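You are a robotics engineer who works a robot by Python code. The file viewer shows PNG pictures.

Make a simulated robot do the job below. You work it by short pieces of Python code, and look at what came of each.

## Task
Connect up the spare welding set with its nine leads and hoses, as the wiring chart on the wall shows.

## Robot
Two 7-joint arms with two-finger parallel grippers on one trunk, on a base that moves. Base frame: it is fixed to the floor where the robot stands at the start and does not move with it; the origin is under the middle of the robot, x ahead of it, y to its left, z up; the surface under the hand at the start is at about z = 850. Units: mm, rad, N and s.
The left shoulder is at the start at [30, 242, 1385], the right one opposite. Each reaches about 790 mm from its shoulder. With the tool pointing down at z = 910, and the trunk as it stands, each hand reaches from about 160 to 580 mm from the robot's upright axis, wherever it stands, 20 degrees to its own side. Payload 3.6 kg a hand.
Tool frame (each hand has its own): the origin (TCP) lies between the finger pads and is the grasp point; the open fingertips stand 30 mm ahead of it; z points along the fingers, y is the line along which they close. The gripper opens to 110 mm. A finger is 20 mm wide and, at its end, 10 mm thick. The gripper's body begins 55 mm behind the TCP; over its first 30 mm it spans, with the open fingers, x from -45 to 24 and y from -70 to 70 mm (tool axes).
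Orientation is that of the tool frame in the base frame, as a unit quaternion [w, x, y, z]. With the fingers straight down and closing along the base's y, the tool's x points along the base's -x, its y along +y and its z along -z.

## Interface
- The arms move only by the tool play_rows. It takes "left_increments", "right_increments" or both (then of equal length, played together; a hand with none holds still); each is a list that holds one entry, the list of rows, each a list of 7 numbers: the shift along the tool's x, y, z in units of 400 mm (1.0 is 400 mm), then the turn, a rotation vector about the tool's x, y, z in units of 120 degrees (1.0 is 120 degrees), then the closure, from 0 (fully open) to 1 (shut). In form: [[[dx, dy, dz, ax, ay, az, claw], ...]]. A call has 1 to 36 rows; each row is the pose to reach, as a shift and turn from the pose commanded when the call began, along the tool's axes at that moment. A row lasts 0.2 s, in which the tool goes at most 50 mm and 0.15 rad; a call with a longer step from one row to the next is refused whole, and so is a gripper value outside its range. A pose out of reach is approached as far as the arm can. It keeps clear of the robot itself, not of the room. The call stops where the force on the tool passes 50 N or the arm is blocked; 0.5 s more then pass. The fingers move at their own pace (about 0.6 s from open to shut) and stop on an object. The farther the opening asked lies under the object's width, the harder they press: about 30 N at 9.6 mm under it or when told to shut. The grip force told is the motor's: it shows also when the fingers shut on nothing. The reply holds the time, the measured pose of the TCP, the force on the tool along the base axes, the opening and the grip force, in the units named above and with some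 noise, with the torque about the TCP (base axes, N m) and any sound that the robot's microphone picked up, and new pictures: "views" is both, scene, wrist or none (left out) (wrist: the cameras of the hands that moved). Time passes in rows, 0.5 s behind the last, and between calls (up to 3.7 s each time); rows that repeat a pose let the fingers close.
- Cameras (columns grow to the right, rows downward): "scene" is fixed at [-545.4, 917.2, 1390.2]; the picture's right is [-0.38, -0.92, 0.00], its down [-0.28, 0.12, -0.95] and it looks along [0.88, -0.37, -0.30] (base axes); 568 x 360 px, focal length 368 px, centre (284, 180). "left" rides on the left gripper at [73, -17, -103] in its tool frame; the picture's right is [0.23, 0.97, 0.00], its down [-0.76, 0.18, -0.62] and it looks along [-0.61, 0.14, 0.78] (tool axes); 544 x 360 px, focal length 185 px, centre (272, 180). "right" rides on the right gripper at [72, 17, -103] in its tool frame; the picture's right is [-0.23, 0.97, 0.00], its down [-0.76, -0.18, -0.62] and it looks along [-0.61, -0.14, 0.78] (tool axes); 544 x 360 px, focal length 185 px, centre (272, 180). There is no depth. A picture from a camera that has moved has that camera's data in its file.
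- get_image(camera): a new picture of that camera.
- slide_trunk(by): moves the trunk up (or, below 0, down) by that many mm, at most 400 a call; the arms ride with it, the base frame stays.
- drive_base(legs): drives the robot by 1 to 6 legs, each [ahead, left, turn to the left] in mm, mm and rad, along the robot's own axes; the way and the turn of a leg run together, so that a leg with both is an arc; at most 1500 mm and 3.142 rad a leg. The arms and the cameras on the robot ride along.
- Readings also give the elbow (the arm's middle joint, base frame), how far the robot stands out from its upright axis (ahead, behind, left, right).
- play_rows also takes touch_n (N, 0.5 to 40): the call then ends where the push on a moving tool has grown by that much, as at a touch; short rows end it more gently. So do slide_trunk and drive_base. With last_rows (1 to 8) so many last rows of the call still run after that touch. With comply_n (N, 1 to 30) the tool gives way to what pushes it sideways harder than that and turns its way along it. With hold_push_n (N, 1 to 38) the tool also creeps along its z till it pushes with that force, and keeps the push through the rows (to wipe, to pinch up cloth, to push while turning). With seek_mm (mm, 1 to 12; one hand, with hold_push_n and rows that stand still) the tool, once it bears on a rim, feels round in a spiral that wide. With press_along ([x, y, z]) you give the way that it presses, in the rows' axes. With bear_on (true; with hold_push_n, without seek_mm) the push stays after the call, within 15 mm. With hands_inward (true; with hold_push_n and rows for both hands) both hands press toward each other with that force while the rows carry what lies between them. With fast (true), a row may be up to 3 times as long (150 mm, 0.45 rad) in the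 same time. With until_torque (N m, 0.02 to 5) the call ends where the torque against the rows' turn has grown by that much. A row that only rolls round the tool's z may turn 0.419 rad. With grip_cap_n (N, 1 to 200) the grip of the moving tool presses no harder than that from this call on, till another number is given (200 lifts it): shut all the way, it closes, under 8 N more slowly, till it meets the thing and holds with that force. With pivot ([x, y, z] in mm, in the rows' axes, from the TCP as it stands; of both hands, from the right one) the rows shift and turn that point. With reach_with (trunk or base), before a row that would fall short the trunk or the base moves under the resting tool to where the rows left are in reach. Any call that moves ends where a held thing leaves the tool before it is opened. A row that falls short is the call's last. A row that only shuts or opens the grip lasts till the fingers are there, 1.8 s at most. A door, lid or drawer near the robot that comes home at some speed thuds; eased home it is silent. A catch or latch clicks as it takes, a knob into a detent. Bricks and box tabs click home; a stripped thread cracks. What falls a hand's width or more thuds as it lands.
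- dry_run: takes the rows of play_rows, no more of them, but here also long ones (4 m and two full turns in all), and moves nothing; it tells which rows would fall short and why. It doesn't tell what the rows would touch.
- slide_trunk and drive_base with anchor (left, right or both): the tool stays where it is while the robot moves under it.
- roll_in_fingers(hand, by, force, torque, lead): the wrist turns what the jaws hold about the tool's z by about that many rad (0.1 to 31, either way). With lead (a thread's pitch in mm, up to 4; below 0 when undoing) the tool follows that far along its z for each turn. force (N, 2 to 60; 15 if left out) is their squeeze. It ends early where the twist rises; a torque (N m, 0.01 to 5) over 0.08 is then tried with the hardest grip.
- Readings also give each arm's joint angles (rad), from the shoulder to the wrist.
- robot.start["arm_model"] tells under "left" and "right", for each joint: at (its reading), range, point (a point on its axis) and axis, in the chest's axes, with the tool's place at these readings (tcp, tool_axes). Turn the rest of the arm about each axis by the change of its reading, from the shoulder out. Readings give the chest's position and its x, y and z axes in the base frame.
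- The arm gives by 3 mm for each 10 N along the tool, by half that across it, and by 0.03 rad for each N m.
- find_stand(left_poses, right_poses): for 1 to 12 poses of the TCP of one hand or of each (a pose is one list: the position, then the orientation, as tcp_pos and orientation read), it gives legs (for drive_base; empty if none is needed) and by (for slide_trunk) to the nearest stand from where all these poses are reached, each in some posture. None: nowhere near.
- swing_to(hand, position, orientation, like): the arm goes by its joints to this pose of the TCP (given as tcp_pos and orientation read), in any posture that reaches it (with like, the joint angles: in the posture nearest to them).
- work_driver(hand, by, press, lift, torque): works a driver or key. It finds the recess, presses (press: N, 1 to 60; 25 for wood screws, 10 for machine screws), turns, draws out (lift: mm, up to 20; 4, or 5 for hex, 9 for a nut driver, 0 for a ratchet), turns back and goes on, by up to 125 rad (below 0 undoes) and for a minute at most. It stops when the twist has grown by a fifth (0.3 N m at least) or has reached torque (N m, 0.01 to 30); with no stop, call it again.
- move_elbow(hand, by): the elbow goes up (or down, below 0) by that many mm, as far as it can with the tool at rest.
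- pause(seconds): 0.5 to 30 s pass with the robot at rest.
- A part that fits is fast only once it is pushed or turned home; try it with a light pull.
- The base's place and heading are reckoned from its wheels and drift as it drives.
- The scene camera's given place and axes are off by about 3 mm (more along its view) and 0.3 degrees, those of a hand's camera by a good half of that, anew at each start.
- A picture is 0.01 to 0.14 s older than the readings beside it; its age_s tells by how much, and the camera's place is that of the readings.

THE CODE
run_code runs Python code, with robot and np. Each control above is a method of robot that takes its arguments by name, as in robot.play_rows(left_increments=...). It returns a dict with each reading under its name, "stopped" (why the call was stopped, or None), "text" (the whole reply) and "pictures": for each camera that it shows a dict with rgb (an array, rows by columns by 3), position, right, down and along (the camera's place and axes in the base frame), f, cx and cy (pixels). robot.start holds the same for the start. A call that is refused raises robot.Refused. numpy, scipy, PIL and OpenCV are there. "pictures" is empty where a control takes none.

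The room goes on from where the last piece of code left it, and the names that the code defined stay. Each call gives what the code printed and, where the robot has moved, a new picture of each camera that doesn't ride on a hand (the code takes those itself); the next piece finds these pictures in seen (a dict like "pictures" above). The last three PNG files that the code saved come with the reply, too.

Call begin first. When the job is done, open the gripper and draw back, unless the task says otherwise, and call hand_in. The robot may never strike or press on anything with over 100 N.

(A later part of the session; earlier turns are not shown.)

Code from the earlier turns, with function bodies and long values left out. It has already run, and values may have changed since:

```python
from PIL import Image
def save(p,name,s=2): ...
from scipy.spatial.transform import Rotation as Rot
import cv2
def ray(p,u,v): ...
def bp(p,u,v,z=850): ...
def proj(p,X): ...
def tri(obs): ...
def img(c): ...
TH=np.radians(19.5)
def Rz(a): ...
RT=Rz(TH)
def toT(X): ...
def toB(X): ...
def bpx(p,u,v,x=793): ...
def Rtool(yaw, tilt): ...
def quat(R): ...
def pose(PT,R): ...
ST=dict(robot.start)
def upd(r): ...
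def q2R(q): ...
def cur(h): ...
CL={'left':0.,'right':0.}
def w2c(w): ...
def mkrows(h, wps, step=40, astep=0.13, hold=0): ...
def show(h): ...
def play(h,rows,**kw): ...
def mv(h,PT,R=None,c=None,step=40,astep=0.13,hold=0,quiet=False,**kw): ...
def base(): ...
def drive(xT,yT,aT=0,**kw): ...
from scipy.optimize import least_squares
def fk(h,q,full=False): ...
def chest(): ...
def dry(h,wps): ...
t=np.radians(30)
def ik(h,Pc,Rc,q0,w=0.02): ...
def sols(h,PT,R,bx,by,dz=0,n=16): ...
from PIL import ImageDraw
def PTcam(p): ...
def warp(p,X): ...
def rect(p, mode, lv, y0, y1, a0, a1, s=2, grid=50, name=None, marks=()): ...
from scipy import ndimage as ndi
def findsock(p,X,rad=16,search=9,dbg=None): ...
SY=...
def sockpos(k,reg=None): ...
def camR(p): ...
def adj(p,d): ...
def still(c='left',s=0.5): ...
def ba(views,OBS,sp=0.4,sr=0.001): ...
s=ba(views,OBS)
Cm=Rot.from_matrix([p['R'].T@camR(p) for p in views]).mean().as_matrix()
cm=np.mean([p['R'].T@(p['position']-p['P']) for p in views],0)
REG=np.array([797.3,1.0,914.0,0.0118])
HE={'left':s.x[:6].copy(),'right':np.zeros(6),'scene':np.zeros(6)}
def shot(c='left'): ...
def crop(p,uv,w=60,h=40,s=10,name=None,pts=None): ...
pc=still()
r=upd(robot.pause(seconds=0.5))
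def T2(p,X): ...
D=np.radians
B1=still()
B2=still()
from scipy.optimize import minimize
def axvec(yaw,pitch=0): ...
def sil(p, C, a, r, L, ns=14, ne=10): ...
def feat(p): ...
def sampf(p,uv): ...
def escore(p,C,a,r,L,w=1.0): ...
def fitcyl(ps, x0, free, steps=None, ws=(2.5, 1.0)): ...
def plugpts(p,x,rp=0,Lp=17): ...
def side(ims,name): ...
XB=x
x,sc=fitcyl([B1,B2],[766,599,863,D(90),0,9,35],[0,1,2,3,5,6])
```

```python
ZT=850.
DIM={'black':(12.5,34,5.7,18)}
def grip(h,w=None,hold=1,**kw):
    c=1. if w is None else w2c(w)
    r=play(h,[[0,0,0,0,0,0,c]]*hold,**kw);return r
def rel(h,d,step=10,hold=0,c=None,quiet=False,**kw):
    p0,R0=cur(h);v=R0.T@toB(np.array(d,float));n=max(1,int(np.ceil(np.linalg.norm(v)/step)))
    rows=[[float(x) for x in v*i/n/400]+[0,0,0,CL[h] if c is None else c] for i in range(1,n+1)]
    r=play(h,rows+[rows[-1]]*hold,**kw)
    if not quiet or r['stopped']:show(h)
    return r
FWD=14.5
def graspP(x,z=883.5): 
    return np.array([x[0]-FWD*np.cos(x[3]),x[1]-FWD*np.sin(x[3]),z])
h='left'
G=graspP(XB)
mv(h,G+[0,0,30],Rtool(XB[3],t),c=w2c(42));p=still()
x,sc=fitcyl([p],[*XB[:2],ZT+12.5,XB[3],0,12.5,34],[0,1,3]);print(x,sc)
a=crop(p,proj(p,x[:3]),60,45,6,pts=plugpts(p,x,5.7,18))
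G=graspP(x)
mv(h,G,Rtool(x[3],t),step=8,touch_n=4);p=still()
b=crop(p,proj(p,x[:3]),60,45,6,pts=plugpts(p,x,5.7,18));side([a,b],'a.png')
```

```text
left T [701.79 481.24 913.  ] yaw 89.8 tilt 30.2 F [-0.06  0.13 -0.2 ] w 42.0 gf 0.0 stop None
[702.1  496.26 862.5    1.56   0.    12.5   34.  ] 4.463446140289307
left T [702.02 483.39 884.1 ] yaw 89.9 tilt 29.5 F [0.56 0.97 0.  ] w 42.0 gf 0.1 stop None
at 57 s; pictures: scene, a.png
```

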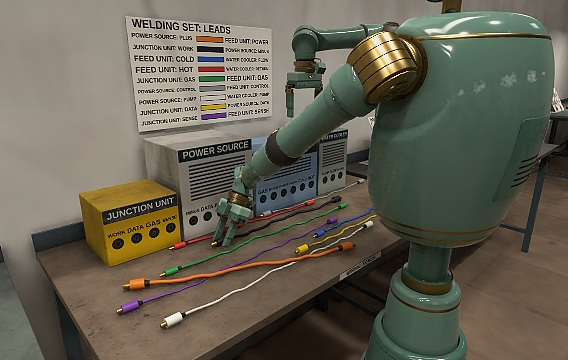

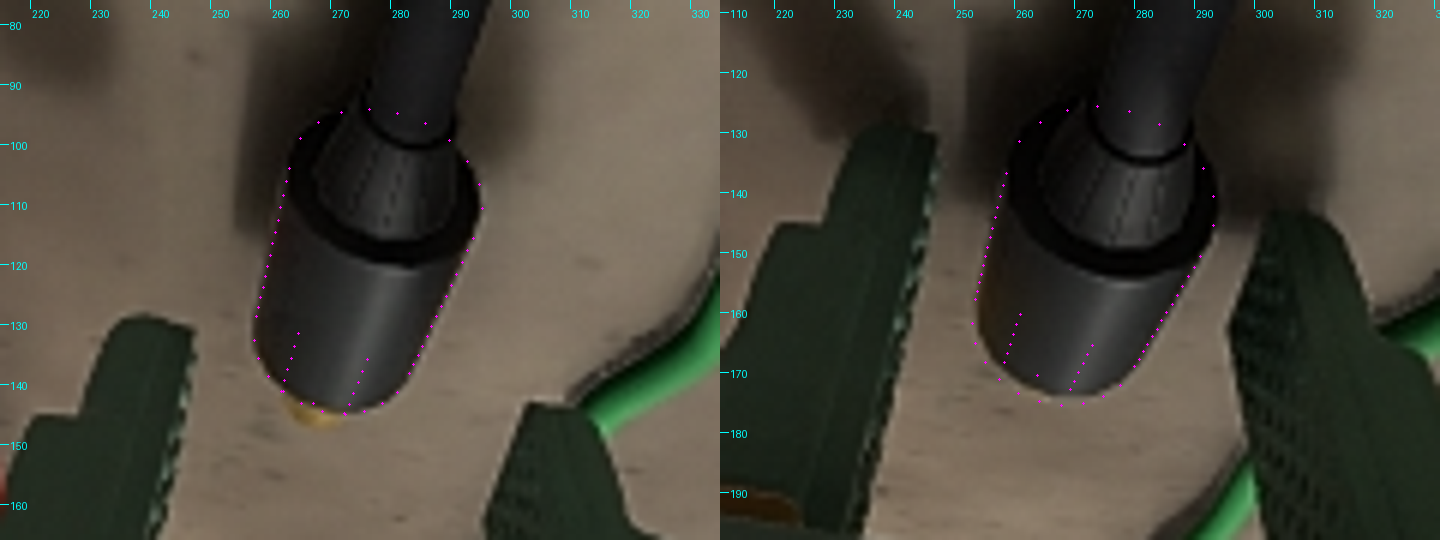

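```python
RL=Rot.from_euler('y',-t).as_matrix()@np.diag([-1.,1,-1])   # tool axes in hand (H) frame
he=HE['left'];CAMT={'left':(cm+Cm@he[:3],Cm@Rot.from_rotvec(he[3:]).as_matrix())}
def inH(p):
    c,C=CAMT[p['cam']];C=RL@C
    return dict(p,position=RL@c,right=C[:,0],down=C[:,1],along=C[:,2])
def Hpose(p):
    # hand frame pose in table frame, derived from camera data
    q=inH(p);R=camR(p)@camR(q).T;return p['position']-R@q['position'],R
grip(h,None,hold=2);show(h);p0=still()
rel(h,[0,0,50],step=12);p1=still();show(h)
ims=[]
for p in(p0,p1):
    q=inH(p);x,sc=fitcyl([q],[14.5,0,-21,0,0,12.5,34],[0,1,2,3,4],ws=(1.5,1));print(x,np.degrees(x[3:5]),sc)
    ims.append(crop(q,proj(q,x[:3]),60,45,6,pts=plugpts(q,x,5.7,18)))
side(ims,'a.png')
```

```text
left T [701.61 481.62 883.9 ] yaw 89.7 tilt 29.7 F [0.98 0.08 0.1 ] w 24.6 gf 29.5 stop None
left T [702.95 482.1  934.7 ] yaw 89.8 tilt 29.6 F [ 0.75 -0.27 -0.6 ] w 24.6 gf 29.7 stop None
left T [702.7 482.3 934.4] yaw 89.8 tilt 29.8 F [-0.34  0.54  0.2 ] w 24.6 gf 30.3 stop None
[ 21.28   3.07 -19.85   0.06  -0.37  12.5   34.  ] [  3.39 -21.27] 3.8675537109375
[ 15.33   2.06 -23.5    0.01   0.1   12.5   34.  ] [0.82 5.97] 3.6522648334503174
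at 60 s; pictures: scene, a.png
```

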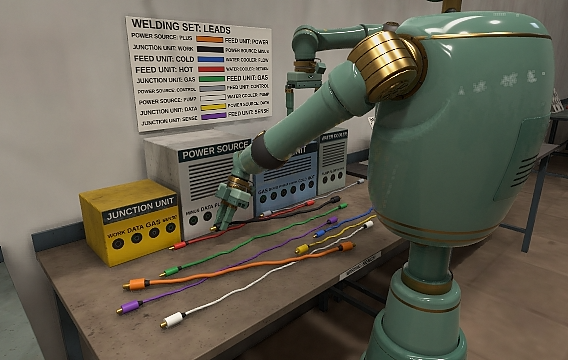

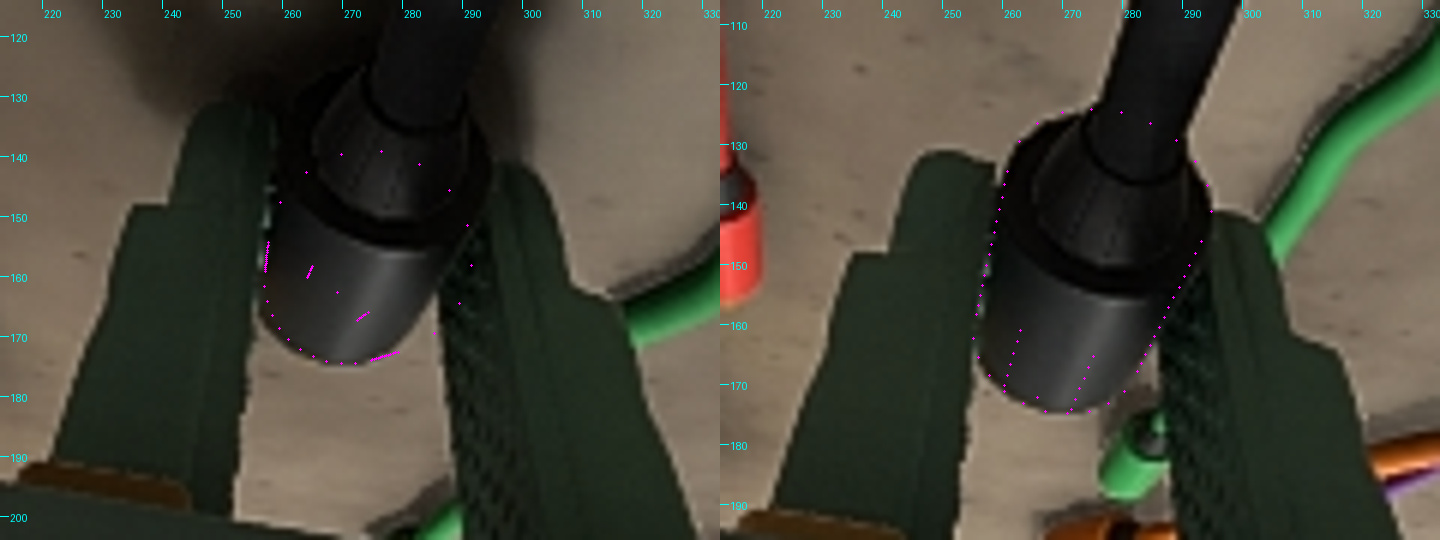

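```python
sil0=sil
def sil(p,C,a,r,L,ns=10,ne=10):
    P,N=sil0(p,C,a,r,L,ns,ne)
    v=p['position']-C;s_=v@a
    if ne and abs(s_)>L/2+15:
        sg=np.sign(s_);w=v-s_*a;d=np.linalg.norm(w);e1=w/d;e2=np.cross(a,e1);ph=np.arccos(min(r/d,.99))
        an=np.linspace(-ph,ph,ne+2)[1:-1];n=np.cos(an)[:,None]*e1+np.sin(an)[:,None]*e2
        Q=C+sg*L/2*a+r*n;nn=np.cross(np.cross(a,n),Q-p['position']);nn/=np.linalg.norm(nn,axis=1,keepdims=True)
        P=np.r_[P,Q];N=np.r_[N,nn]
    return P,N
ims=[]
for p in(p0,p1):
    q=inH(p);x,sc=fitcyl([q],[13.5,1,-21.4,0,0,12.5,34],[0,1],ws=(1.5,1));print(x,sc)
    x2,sc=fitcyl([q],x,[0,1,2,4],ws=(1,));print(x2,np.degrees(x2[3:5]),sc)
    ims.append(crop(q,proj(q,x[:3]),60,45,6,pts=plugpts(q,x,5.7,18)))
side(ims,'a.png');XH=x
mv(h,[680,490,975],Rtool(D(45),t))
r=drive(175,480)
```

```text
[ 12.94   1.39 -21.4    0.     0.    12.5   34.  ] 2.9896199703216553
[ 13.45   1.43 -21.67   0.     0.02  12.5   34.  ] [0.   0.88] 3.0211281776428223
[ 12.59   1.36 -21.4    0.     0.    12.5   34.  ] 3.581902265548706
[ 12.63   1.36 -21.35   0.     0.01  12.5   34.  ] [0.   0.46] 3.5937857627868652
left T [679.24 487.64 974.4 ] yaw 45.2 tilt 30.0 F [-0.34  0.54 -1.8 ] w 24.6 gf 30.1 stop None
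base [177.76 485.51   0.  ] None
at 64 s; pictures: scene, a.png
```

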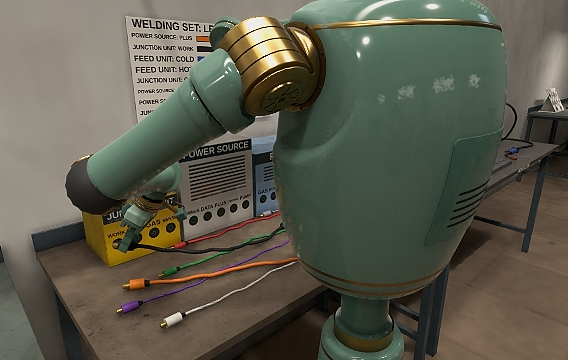

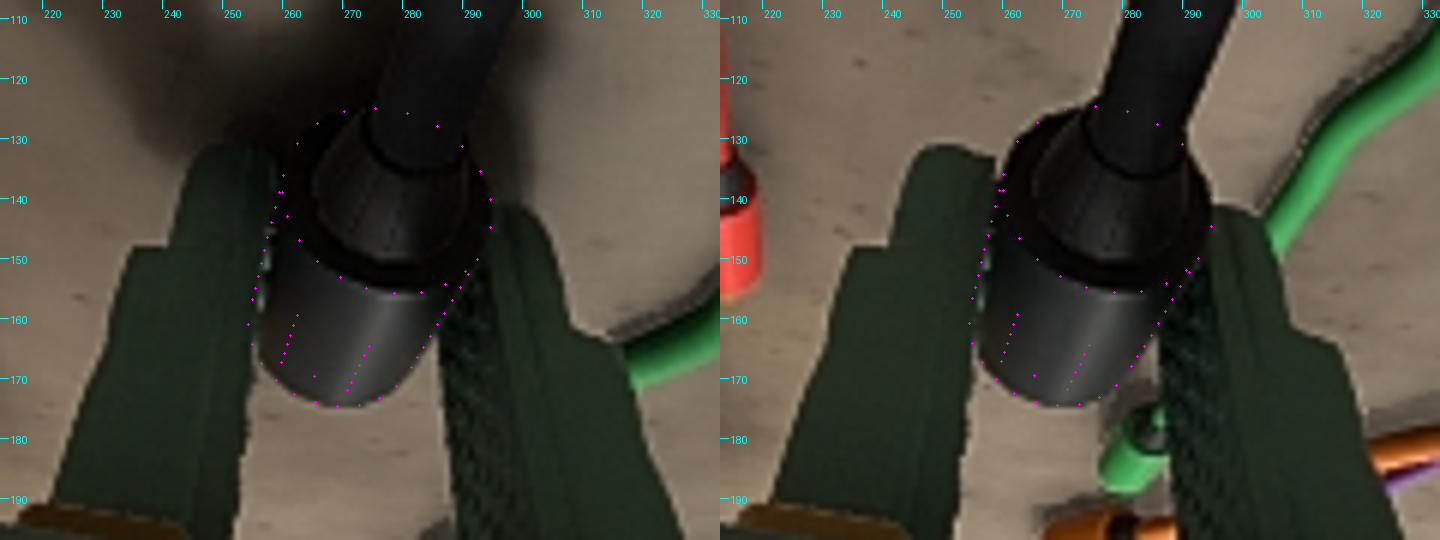

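```python
def register(ps,maxd=400,search=9,nmin=45,verbose=True,prior=(5,8,1.5,0.01)):
    global REG
    reg0=REG.copy()
    for it in range(2):
        O=[]
        for p in ps:
            for k in SY:
                X=sockpos(k)
                if np.linalg.norm(X-p['position'])>maxd:continue
                f=findsock(p,X,search=search if it==0 else 2)
                if f and f['n']>=nmin and abs(f['r']-16)<(1.0 if it==0 else .45):O.append((p,k,f))
        if not O: print('no sockets');return []
        def fn(g):
            r=[]
            for p,k,f in O:
                X=sockpos(k,g);w=(f['n']/72)**2
                r+=list(w*(proj(p,X)-f['uv'])/0.15)
                r.append(w*(f['r']*(X[0]-p['position'][0])/(f['C'][0]-p['position'][0])-16.2)/0.12)
            return np.r_[r,(g-reg0)/np.array(prior)]
        s=least_squares(fn,REG,loss='soft_l1',x_scale=[1,1,1,.002]);REG=s.x
    if verbose:print('REG',REG[:3],'yaw %.2f'%np.degrees(REG[3]),[(k,f['n'],round(f['r'],1),np.round((f['C']-sockpos(k))[1:],1).tolist()) for p,k,f in O])
    return O
def tipH(XH,Lp=18): return XH[:3]+axvec(XH[3],XH[4])*(XH[6]/2+Lp)
def Rins(XH): return Rz(TH)@Rz(REG[3])@Rot.from_euler('y',XH[4]).as_matrix()@Rz(-XH[3])@RL
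def insP(k,XH,gap,Lp=18):
    RH=RT.T@Rins(XH)@RL.T
    return sockpos(k)-gap*axvec(REG[3])-RH@tipH(XH,Lp)
k='J_WORK'
mv(h,insP(k,XH,50),Rins(XH));p=still();save(p,'left.png')
O=register([p])
rect(p,'x',sockpos(k)[0],500,860,850,990,s=4,name='panel.png',marks=[sockpos(j) for j in SY])
```

```text
left T [695.92 766.03 936.1 ] yaw 0.8 tilt 30.4 F [ 0.78 -0.49  0.  ] w 24.6 gf 30.0 stop None
REG [797.38   6.23 914.4 ] yaw 0.45 [('J_GAS', 72, np.float64(16.0), [0.1, -0.1]), ('J_SENSE', 72, np.float64(16.0), [-0.0, -0.1]), ('P_MINUS', 72, np.float64(16.0), [0.0, 0.1])]
at 67 s; pictures: scene, left.png, panel.png
```

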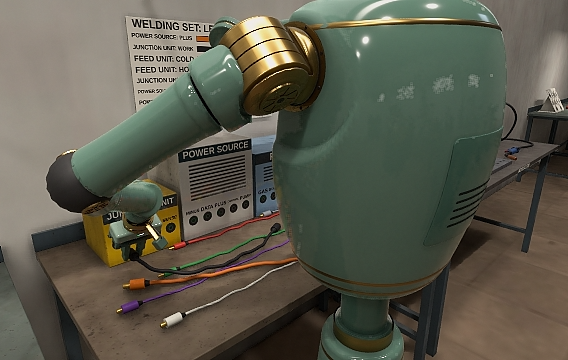

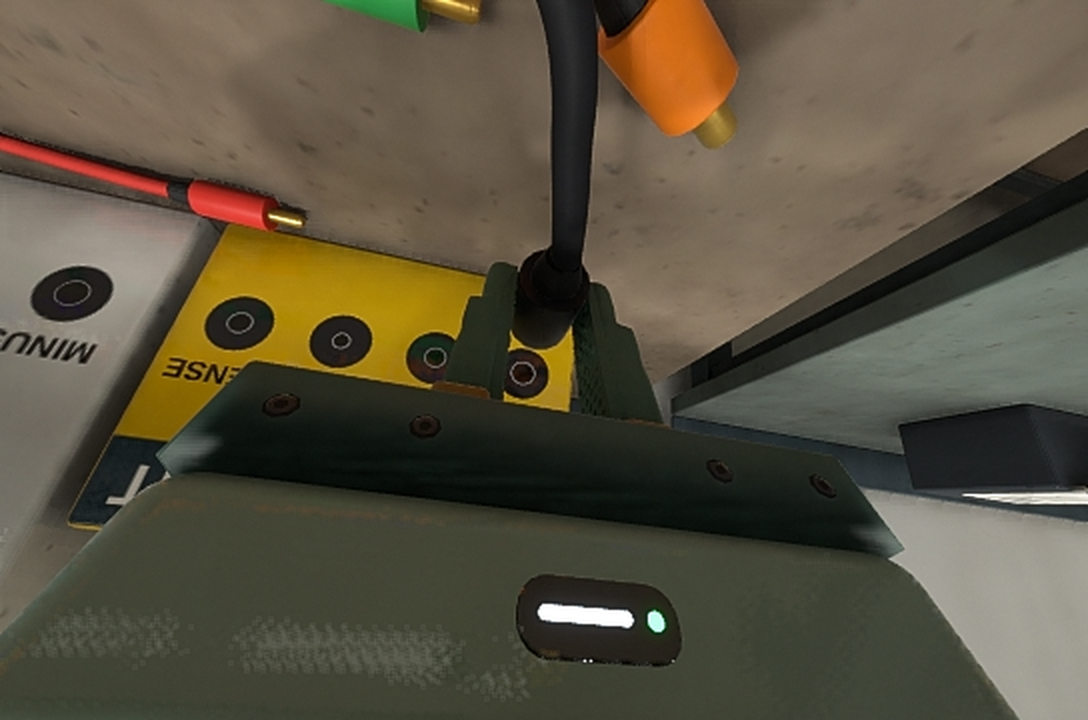

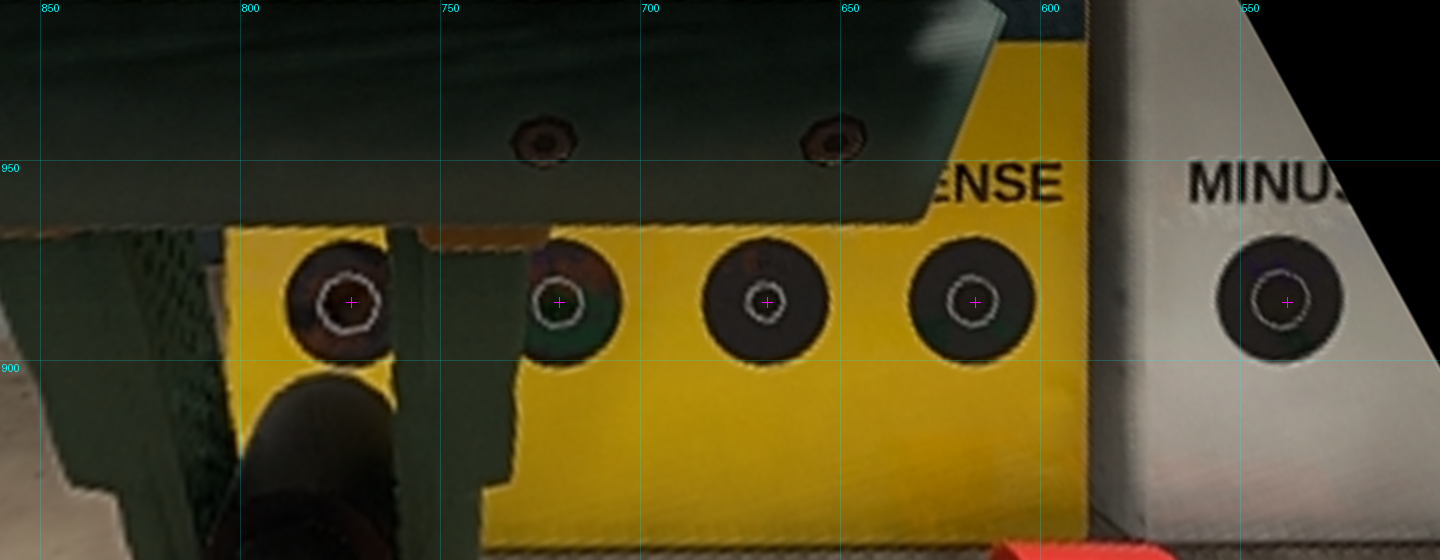

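```python
import inspect
def register(ps,maxd=400,search=9,nmin=45,verbose=True,prior=(5,8,1.5,0.01)):
    global REG
    reg0=REG.copy()
    for it in range(2):
        O=[]
        for p in ps:
            for k in SY:
                X=sockpos(k)
                if np.linalg.norm(X-p['position'])>maxd:continue
                f=findsock(p,X,search=search if it==0 else 2)
                if f and f['n']>=nmin and abs(f['r']-16)<(1.0 if it==0 else .45):O.append((p,k,f))
        if not O: print('no sockets');return []
        def fn(g):
            r=[]
            for p,k,f in O:
                X=sockpos(k,g);w=(f['n']/72)**2
                r+=list(w*(proj(p,X)-f['uv'])/0.15)
                r.append(w*(f['r']*(X[0]-p['position'][0])/(f['C'][0]-p['position'][0])-16.0)/0.12)
            return np.r_[r,(g-reg0)/np.array(prior)]
        s=least_squares(fn,REG,loss='soft_l1',x_scale=[1,1,1,.002]);REG=s.x
    if verbose:print('REG',REG[:3],'yaw %.2f'%np.degrees(REG[3]),' '.join('%s:%d(%.1f,%.1f)'%(k,f['n'],*(f['C']-sockpos(k))[1:]) for p,k,f in O))
    return O
def findring(p,X,search=3,rr=(4,8.1)):
    s=5;H=16;g=(np.arange(2*H*s)+.5)/s-H
    Y,Z=np.meshgrid(X[1]+g,X[2]+g)
    im=ndi.gaussian_filter(warp(p,np.stack([0*Y+X[0],Y,Z],-1)).astype(np.float32).min(-1),1.5)
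    an=np.linspace(0,2*np.pi,48,endpoint=False);ca,sa=np.cos(an),np.sin(an)
    def samp(y,z): return ndi.map_coordinates(im,[(z+H)*s-.5,(y+H)*s-.5],order=1,mode='nearest')
    dd=np.arange(-search,search+.01,.2);DY,DZ,RR=[a[...,None] for a in np.meshgrid(dd,dd,np.arange(*rr,.25))]
    c=samp(DY+RR*ca,DZ+RR*sa);o=np.maximum(samp(DY+(RR+1.6)*ca,DZ+(RR+1.6)*sa),samp(DY+(RR-1.6)*ca,DZ+(RR-1.6)*sa))
    sc=np.clip(c-o,-5,60).mean(-1);i=np.unravel_index(sc.argmax(),sc.shape)
    return np.array([DY[i][0],DZ[i][0]]),RR[i][0],sc[i]
def tiperr(p,k,XH,Lp=18):
    Ph,Rh=Hpose(p);tip=Ph+Rh@tipH(XH,Lp);e=Rz(-REG[3])@(sockpos(k)-tip)
    a=Rz(-REG[3])@Rh@axvec(XH[3],XH[4])
    return e,np.degrees(a[1:])
mv(h,insP(k,XH,14),Rins(XH));p=still()
O=register([p],search=4);print(findring(p,sockpos(k)),tiperr(p,k,XH))
q=inH(p);x,sc=fitcyl([q],XH,[0,1,2,4],ws=(1,));print(x,np.degrees(x[3:5]),sc)
side([crop(q,proj(q,x[:3]),60,45,6,pts=plugpts(q,XH,5.7,18)),rect(p,'x',sockpos(k)[0],680,830,870,960,s=5,marks=[sockpos(j) for j in SY])],'a.png')
```

```text
left T [732.2  771.12 933.8 ] yaw 0.4 tilt 30.0 F [-0.01 -0.32 -1.3 ] w 24.6 gf 30.6 stop None
REG [799.04   7.5  914.5 ] yaw 0.70 J_DATA:62(0.0,-0.1) J_GAS:72(0.0,0.0) J_SENSE:72(-0.0,0.0)
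(array([0., 0.]), np.float64(7.0), np.float32(39.483555)) (array([12.72,  0.06,  1.72]), array([-0.17, -0.03]))
[ 11.78   0.96 -20.16   0.     0.03  12.5   34.  ] [0.   1.91] 3.0436956882476807
at 68 s; pictures: scene, a.png
```

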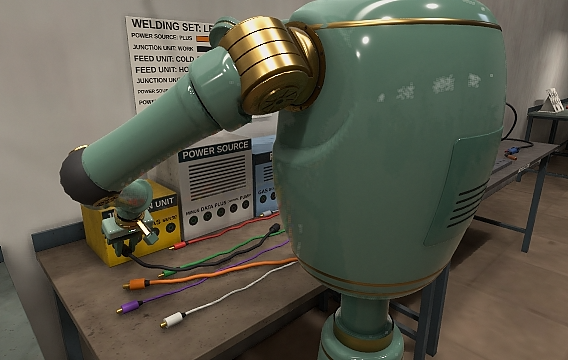

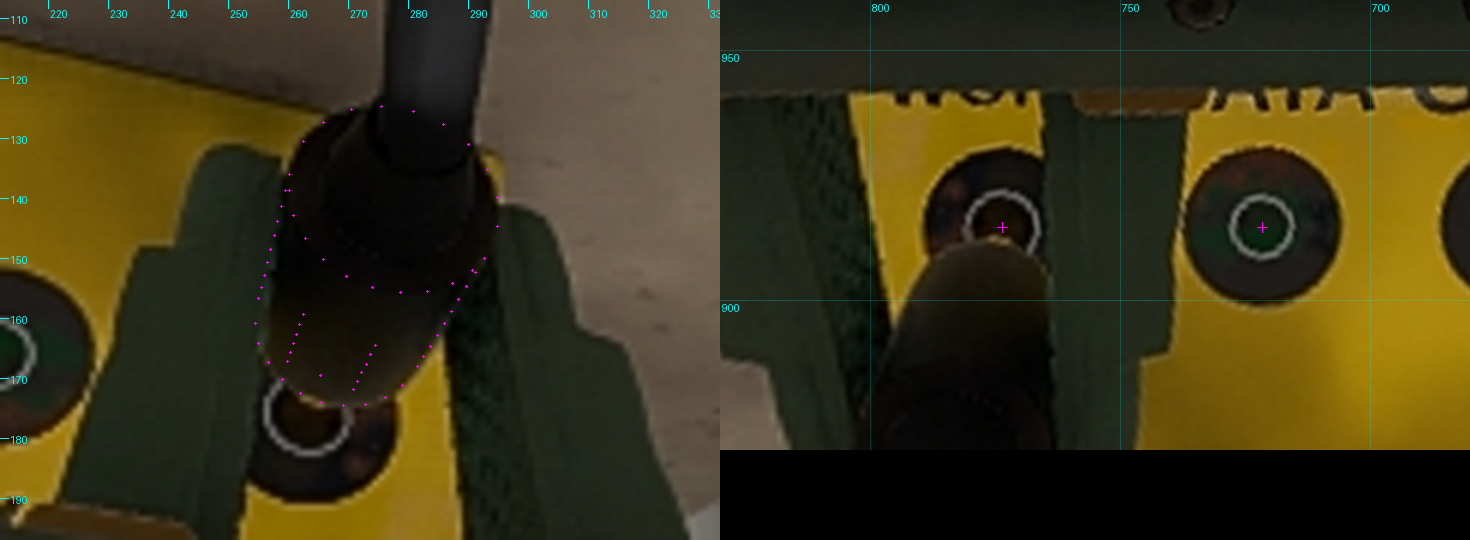

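```python
e,_=tiperr(p,k,XH)
def relS(d,**kw): return rel(h,Rz(REG[3])@np.array(d,float),**kw)
relS([e[0]-3,e[1],e[2]],step=5,hold=2);p=still();print(tiperr(p,k,XH))
for i in range(12):
    r=relS([2,0,0],step=1,hold=2,touch_n=8,quiet=True);p=shot()
    print(i,tiperr(p,k,XH)[0],toT(ST['left_ft_force']),[l for l in r['text'].split('\n') if 'sound' in l or 'heard' in l])
    if r['stopped'] or toT(ST['left_ft_force'])[0]<-12:break
print(r['text'])
q=inH(p);crop(q,proj(q,XH[:3]),80,55,6,pts=plugpts(q,XH,5.7,18),name='a.png')
```

```text
left T [742.09 770.58 936.1 ] yaw 0.4 tilt 30.0 F [ 0.53 -0.29 -0.7 ] w 24.6 gf 30.6 stop None
(array([ 3.8 , -0.6 , -0.25]), array([-0.17, -0.2 ]))
0 [1.92 2.06 0.23] [-0.41 -1.76 -1.1 ] []
1 [-0.55  2.33 -0.37] [ 0.16  0.16 -1.8 ] []
2 [-0.89  0.64 -0.1 ] [-1.39 -0.04 -2.4 ] []
3 [-1.59  0.7  -0.52] [-3.09  0.56 -4.9 ] []
4 [-4.16  1.07  0.51] [-1.95  0.48 -6.3 ] []
5 [-6.02  1.16 -0.48] [-4.07  0.49 -4.9 ] []
6 [-8.73  1.54  1.29] [-4.29  0.46 -4.9 ] []
7 [-10.45   1.84   1.62] [-4.49  0.21 -4.1 ] []
8 [-10.48   0.08   2.39] [-5.04 -0.76 -5.3 ] []
9 [-11.9    1.47  -0.25] [-8.85  0.48 -4.9 ] []
10 [-12.81   0.56   0.44] [-11.26   1.76  -3.1 ] []
11 [-13.46   1.88   0.98] [-14.68   1.38  -2.3 ] []
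t: 83.7
left_tcp_pos: [459.1, 981.5, 936.7]
left_orientation: [0.247, -0.17, 0.953, 0.043]
left_ft_force: [-14.3, -3.6, -2.3]
left_mean force: [-14.28, -3.78, -2.53]
left_wrist_torque: [-0.1, 0.32, 0.18]
left_grip_width: 24.6
left_grip_force: 29.6
left_joint angles: [0.962, 0.583, -1.386, 1.082, 1.042, -0.888, 0.986]
left_elbow: [111.9, 972.8, 1225.5]
right_tcp_pos: [422.4, 679.6, 1266.3]
right_orientation: [-0.001, -0.171, 0.985, 0.0]
right_ft_force: [-0.8, 0.4, -0.2]
right_mean force: [-0.07, 0.21, 0.15]
right_wrist_torque: [0.0, 0.04, -0.02]
right_grip_width: 110.1
right_grip_force: 0.1
right_joint angles: [1.902, 0.134, -1.754, 1.422, -1.808, 1.787, -2.452]
right_elbow: [401.0, 390.9, 1472.1]
left joints allow a turn about the tool's z of: [4.363, -3.491]
trunk travel left (down, up): [-497.0, 266.0]
robot x, y, heading: [5.6, 516.6, 0.343]
stands out: [609.0, 316.0, 459.0, 319.0]
chest position: [11.0, 522.1, 1385.0]
chest axes: [[0.941, 0.3374, -0.0274], [-0.3375, 0.9413, -0.0004], [0.0257, 0.0096, 0.9996]]
at 84 s; pictures: scene, a.png
```

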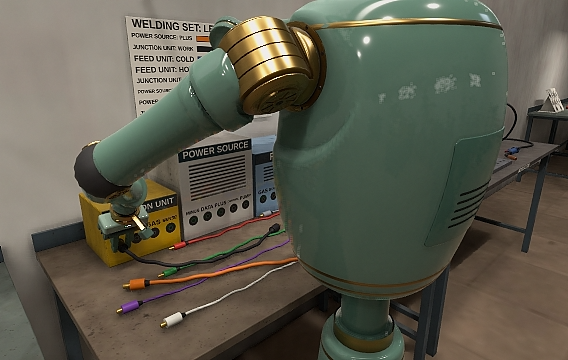

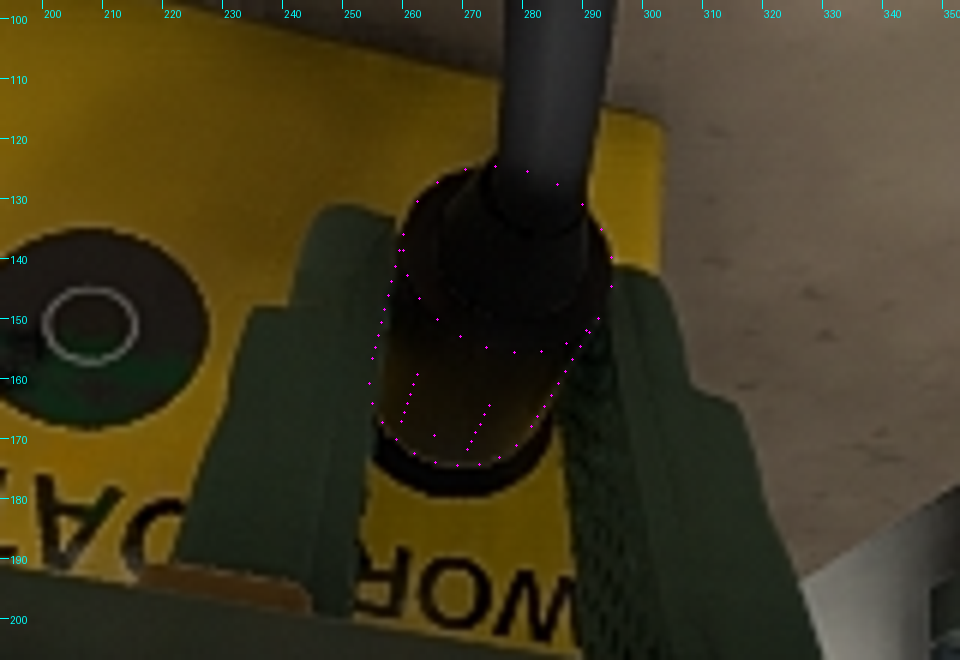

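```python
KNOWN=set(ST.keys())
def extra(r): return [l for l in r['text'].split('\n') if not any(l.startswith(s) for s in('t:','left','right','trunk','robot x','stands','chest'))]
def meas(k,XH,Lp=18):
    p=shot();register([p],search=3,verbose=False,prior=(3,3,2,0.002));return p,tiperr(p,k,XH,Lp)[0]
p,e=meas(k,XH);print(e)
for i in range(8):
    r=relS([1.5,0,0],step=1,hold=2,quiet=True);p,e=meas(k,XH)
    print(i,e,toT(ST['left_ft_force']),extra(r))
    if r['stopped'] or toT(ST['left_ft_force'])[0]<-25:break
q=inH(p);crop(q,proj(q,XH[:3]),80,55,6,pts=plugpts(q,XH,5.7,18),name='a.png')
```

```text
[-14.28   0.21   0.53]
0 [-14.7    0.24   0.51] [-17.07   0.63  -2.2 ] []
1 [-18.15   0.23   0.4 ] [-12.25   1.37  -3.  ] ['heard: snap']
2 [-19.18   0.27   0.62] [-14.19   0.67  -2.7 ] []
3 [-19.11   0.24   0.59] [-18.67   1.2   -2.2 ] []
4 [-18.78   0.14   0.51] [-23.16   1.09  -1.9 ] []
5 [-18.85   0.12   0.41] [-26.15   0.45  -2.1 ] []
at 89 s; pictures: scene, a.png
```

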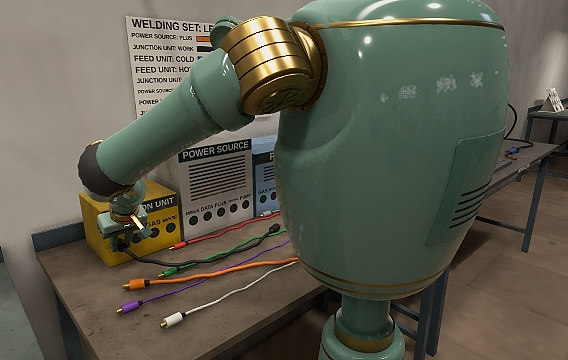

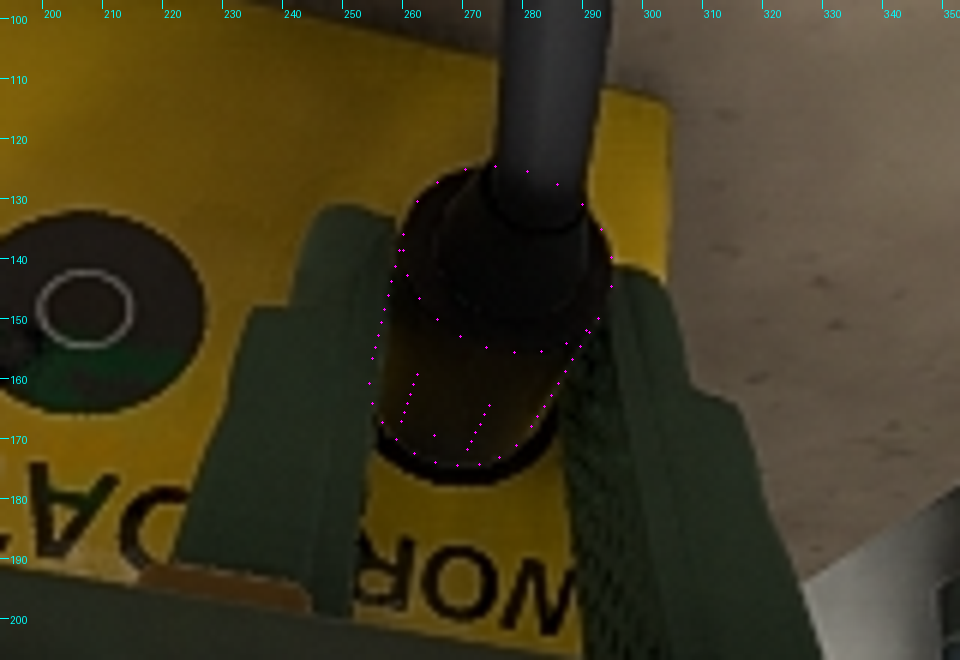

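```python
r=relS([-8,0,0],step=2,hold=2);p,e=meas(k,XH);print(e)
r=relS([-2,0,0],step=1,hold=2);p,e=meas(k,XH);print(e,extra(r))
r=relS([1.5,0,0],step=1,hold=1)
grip(h,36,hold=1);show(h)
relS([-12,0,35],step=12)
relS([-60,0,40],step=25)
p=still();save(p,'left.png')
```

```text
left T [766.02 771.66 936.5 ] yaw 0.6 tilt 29.3 F [-7.76  0.84 -3.4 ] w 24.6 gf 30.0 stop None
[-18.85   0.08   0.32]
left T [765.99 771.56 936.3 ] yaw 0.6 tilt 29.4 F [-2.02  2.09 -4.  ] w 24.6 gf 29.8 stop None
[-18.66   0.02   0.14] []
left T [765.99 771.56 936.3 ] yaw 0.6 tilt 29.4 F [-4.75 -0.23 -4.6 ] w 24.6 gf 29.7 stop None
left T [766.11 770.99 936.7 ] yaw 0.7 tilt 29.4 F [ 0.77  0.37 -0.6 ] w 35.6 gf 0.1 stop None
left T [754.43 770.99 971.9 ] yaw 0.4 tilt 30.0 F [0.85 0.02 0.1 ] w 35.6 gf 0.0 stop None
left T [ 693.95  768.85 1011.4 ] yaw 0.3 tilt 29.8 F [ 0.63 -0.01 -0.3 ] w 35.6 gf 0.0 stop None
at 97 s; pictures: scene, left.png
```

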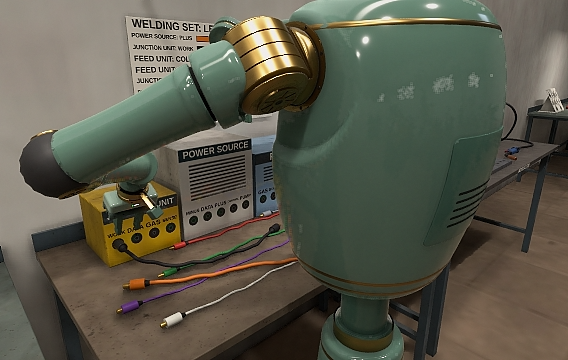

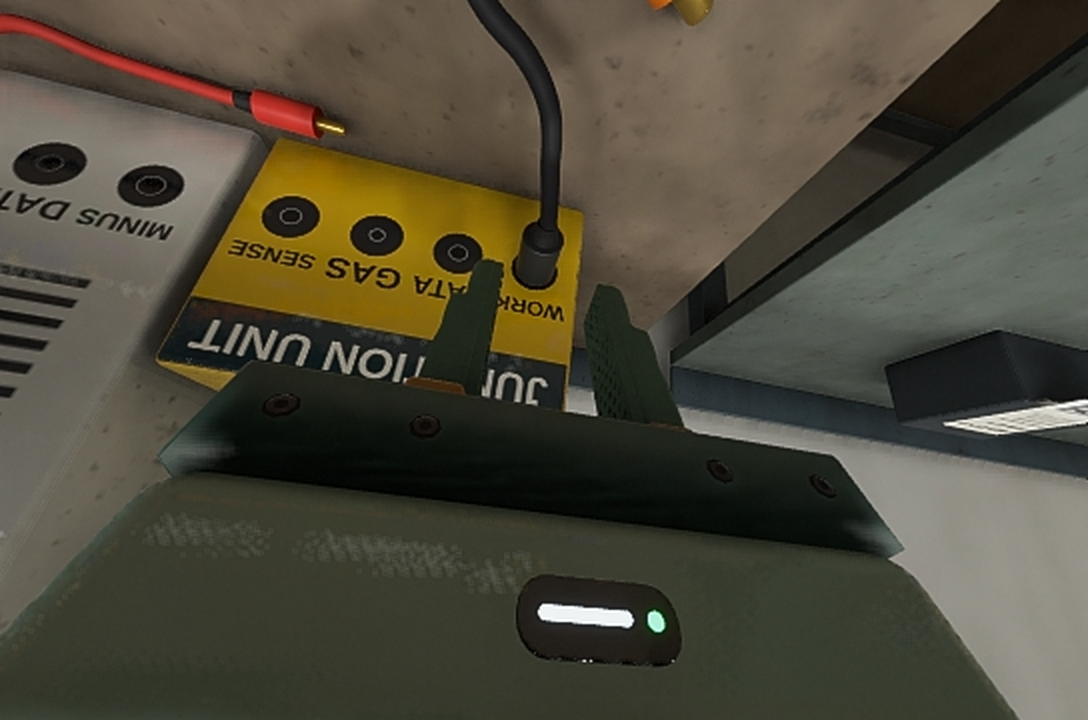

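```python
def overview(y,x=620,z=1120,tilt=0,name='top.png',span=420,s=1.8,x0=400):
    mv(h,[x,y,z],Rtool(0,D(tilt)),quiet=True);p=still()
    register([p],maxd=480,search=12,nmin=50,prior=(6,10,1.5,0.01))
    rect(p,'z',860,y-span,y+span,x0,820,s=s,name=name);return p
mv(h,[600,740,1120],Rtool(0,0))
drive(175,160)
p=overview(400)
```

```text
left T [ 600.72  740.45 1121.4 ] yaw -0.0 tilt 0.1 F [0.33 0.94 0.1 ] w 35.6 gf 0.1 stop None
base [177.78 151.23   0.01] None
REG [796.78   0.17 913.66] yaw 0.54 J_SENSE:64(-0.0,0.3) P_PLUS:64(-0.1,-0.1) F_GAS:66(-0.0,-0.1) F_SENSE:66(-0.2,-0.0) F_POWER:68(0.1,-0.0)
at 102 s; pictures: scene, top.png
```

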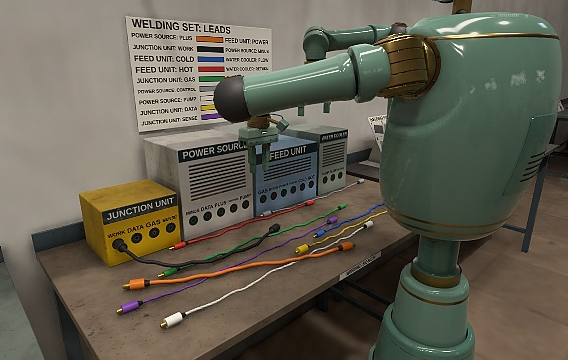

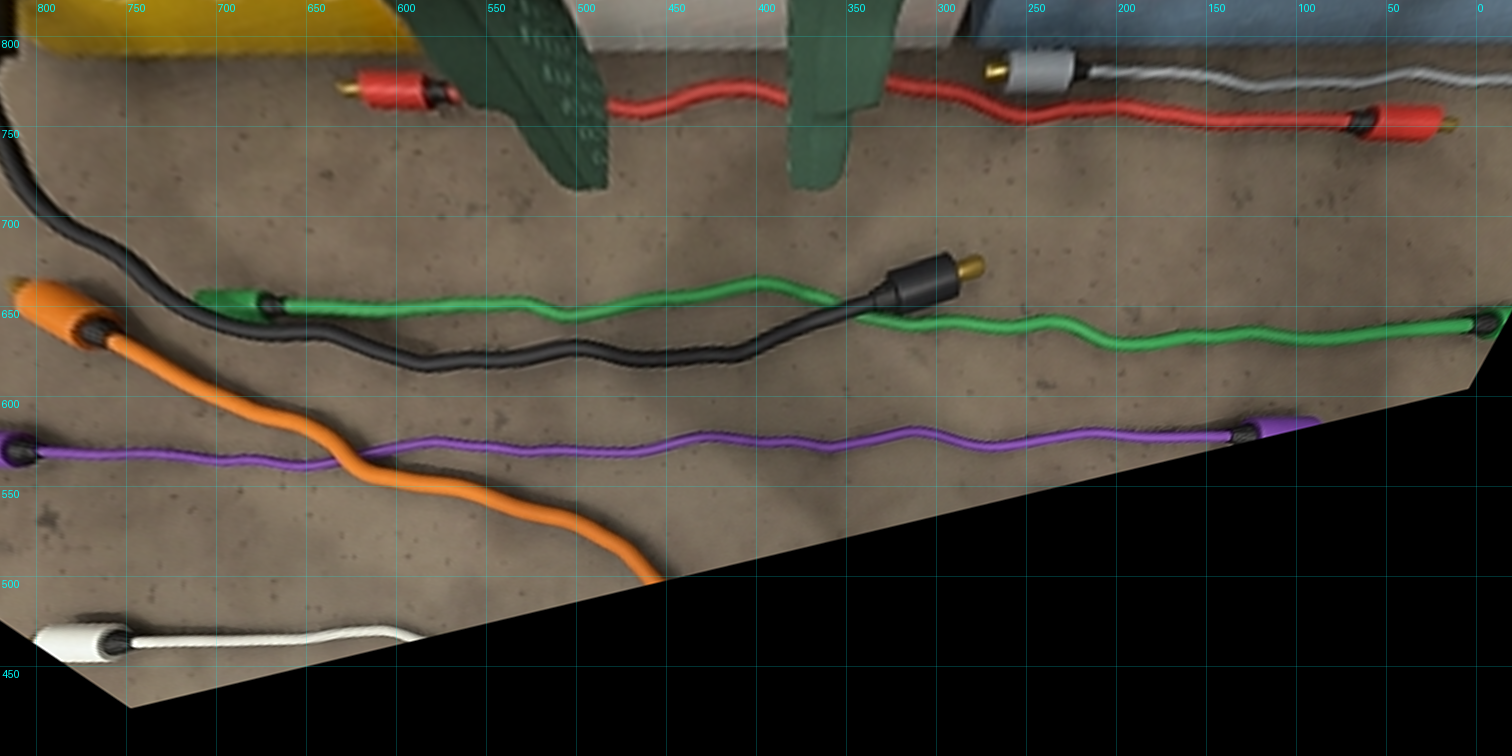

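```python
def look(x,y,yaw,col,name='a.png',back=45,zz=960,free=(0,1,2,3,4),dims=False,span=70):
    r,L,rp,Lp=DIM[col];a=axvec(yaw)
    mv(h,np.array([x,y,zz])+a*back,Rtool(yaw,0),c=w2c(2*r+20),quiet=True);p1=still()
    x1,sc=fitcyl([p1],[x,y,ZT+r,yaw,0,r,L],[0,1,3],ws=(4,2.5,1))
    mv(h,graspP(x1,925),Rtool(x1[3],t),quiet=True);p2=still()
    x2,sc=fitcyl([p1,p2],x1,list(free)+([5,6] if dims else []),ws=(1.5,1))
    print('plug',x2[:3],'yaw,pitch',np.degrees(x2[3:5]),'r,L',x2[5:],'sc %.2f'%sc,'flat fit',x1[:3],np.degrees(x1[3]),'q',ST[h+'_joint angles'])
    top=rect(p1,'z',ZT+5,x2[1]-span,x2[1]+span,x2[0]-span,x2[0]+span,s=540/(2*span),grid=20,marks=fingers(x2,2*r+12))
    side([crop(p,proj(p,x2[:3]),40,45,6,pts=plugpts(p,x2,rp,Lp)) for p in(p1,p2)]+[top],name)
    return x2
def fingers(x,w,off=0):
    a=axvec(x[3]);n=np.array([-a[1],a[0],0]);G=graspP(x,ZT)+n*off
    return [G+a*f+n*sg*(w/2+d) for f in(4,24) for sg in(1,-1) for d in(0,10)]
XP=look(664,308,D(-73),'black')
```

```text
plug [661.52 306.98 862.56] yaw,pitch [-71.08   2.17] r,L [12.5 34. ] sc 3.78 flat fit [661.17 307.27 862.5 ] -70.60875218908556 q [0.74, 0.595, -1.133, 1.295, 1.583, -1.035, -0.51]
at 107 s; pictures: scene, a.png
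```

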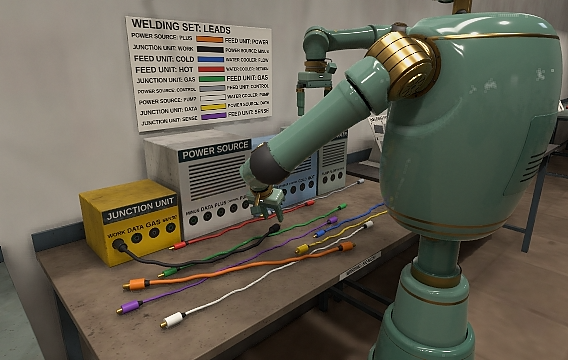

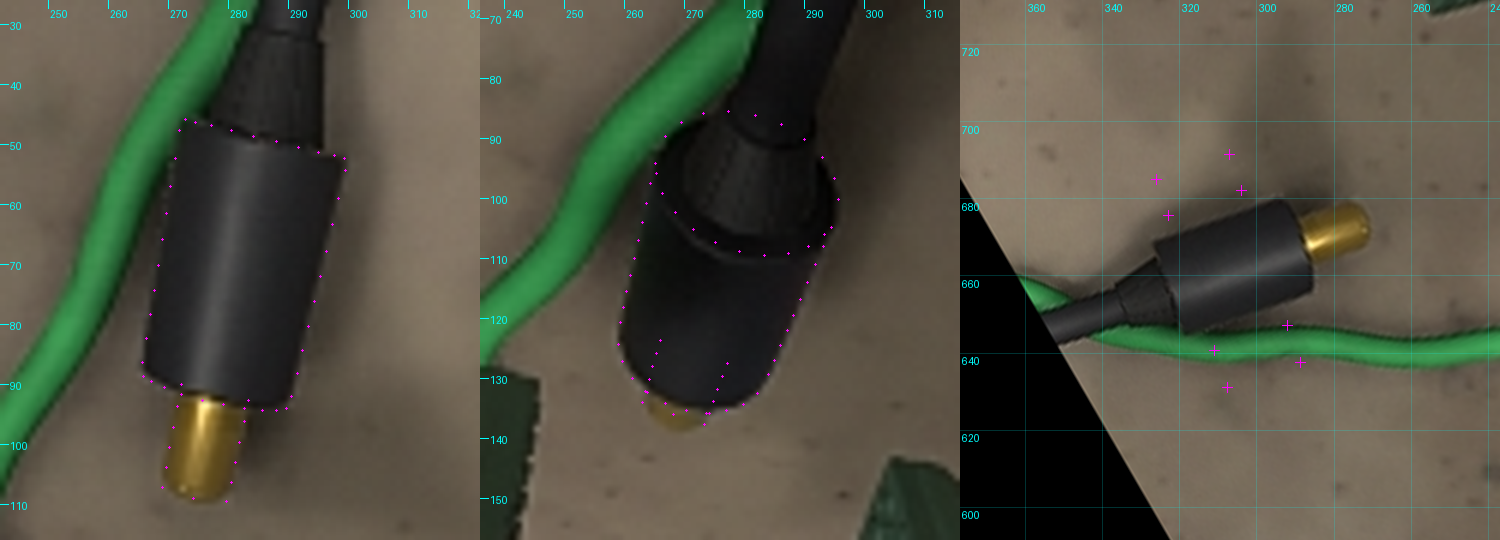

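```python
def nvec(yaw): return np.array([-np.sin(yaw),np.cos(yaw),0])
def inhand(col,z0,name='a.png',x0=13,ims=None):
    r,L,rp,Lp=DIM[col];p=still();q=inH(p)
    x,sc=fitcyl([q],[x0,1.2,z0,0,0,r,L],[0,1],ws=(2,1))
    x2,sc2=fitcyl([q],x,[0,1,2,4],ws=(1,))
    print('inhand',x[:3],'%.2f'%sc,'free',x2[:3],'pitch %.1f'%np.degrees(x2[4]),'%.2f'%sc2,'w',ST[h+'_grip_width'])
    im=crop(q,proj(q,x[:3]),50,45,6,pts=plugpts(q,x,rp,Lp))
    if ims is not None: ims.append(im)
    else: im.save(name)
    return x
mv(h,graspP(XP,891),Rtool(XP[3],t),c=w2c(37),step=8,touch_n=3)
rel(h,nvec(XP[3])*24,step=5,touch_n=5)
p=still();x,sc=fitcyl([p],[*(XP[:3]+nvec(XP[3])*18),XP[3],0,12.5,34],[0,1,3]);print(x,np.degrees(x[3]))
crop(p,proj(p,x[:3]),60,45,6,pts=plugpts(p,x,5.7,18),name='a.png')
```

```text
left T [657.41 320.54 891.4 ] yaw -70.8 tilt 30.2 F [-0.42 -0.59  0.2 ] w 36.4 gf 0.1 stop None
left T [680.11 328.62 890.9 ] yaw -70.8 tilt 30.2 F [-0.39 -0.81  0.  ] w 36.4 gf 0.6 stop None
[678.4  318.18 862.56  -1.09   0.    12.5   34.  ] -62.30295671535334
at 110 s; pictures: scene, a.png
```

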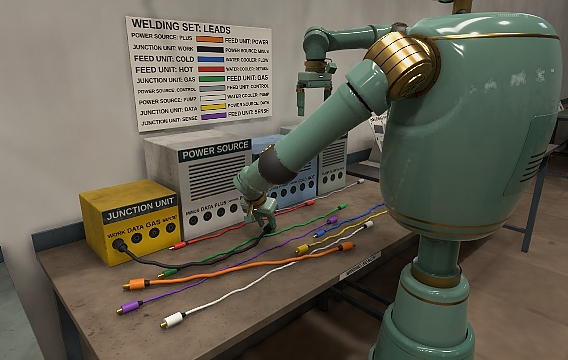

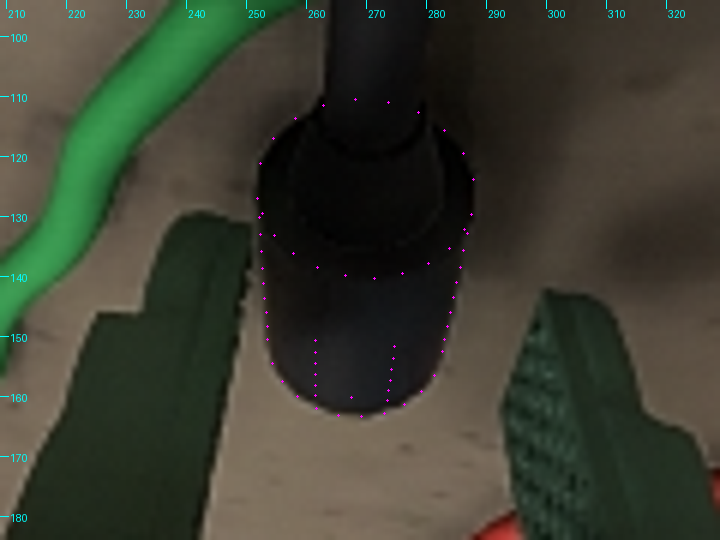

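```python
def grab(x,col,w=None,off=0,z=883.5,lift=60):
    r,L,rp,Lp=DIM[col]
    res=mv(h,graspP(x,z)+nvec(x[3])*off,Rtool(x[3],t),c=w2c(w or 2*r+12),step=6,touch_n=3,quiet=True)
    if res['stopped']: print('TOUCH on the way down');return None
    upd(robot.pause(seconds=.5));z1=cur(h)[0][2]
    grip(h,None,hold=2);z2=cur(h)[0][2];show(h)
    z0=x[2]-(z+z1+z2)/3+0.5
    ims=[];inhand(col,z0,ims=ims)
    rel(h,[0,0,lift],step=15)
    XH=inhand(col,z0,ims=ims);side(ims,'a.png');return XH
XH=grab(x,'black',off=1.5)
```

```text
left T [672.58 330.44 882.  ] yaw -62.5 tilt 29.9 F [-0.3   0.64 -0.3 ] w 24.6 gf 30.1 stop None
inhand [  9.16   0.93 -19.58] 2.98 free [ 12.55   1.55 -21.35] pitch -0.8 3.17 w 24.6
left T [672.  331.5 944.5] yaw -62.5 tilt 29.8 F [-0.02  0.54 -0.9 ] w 24.6 gf 29.9 stop None
inhand [ 10.14   1.34 -19.58] 3.40 free [ 12.27   1.49 -21.26] pitch -0.8 3.62 w 24.6
at 115 s; pictures: scene, a.png
```

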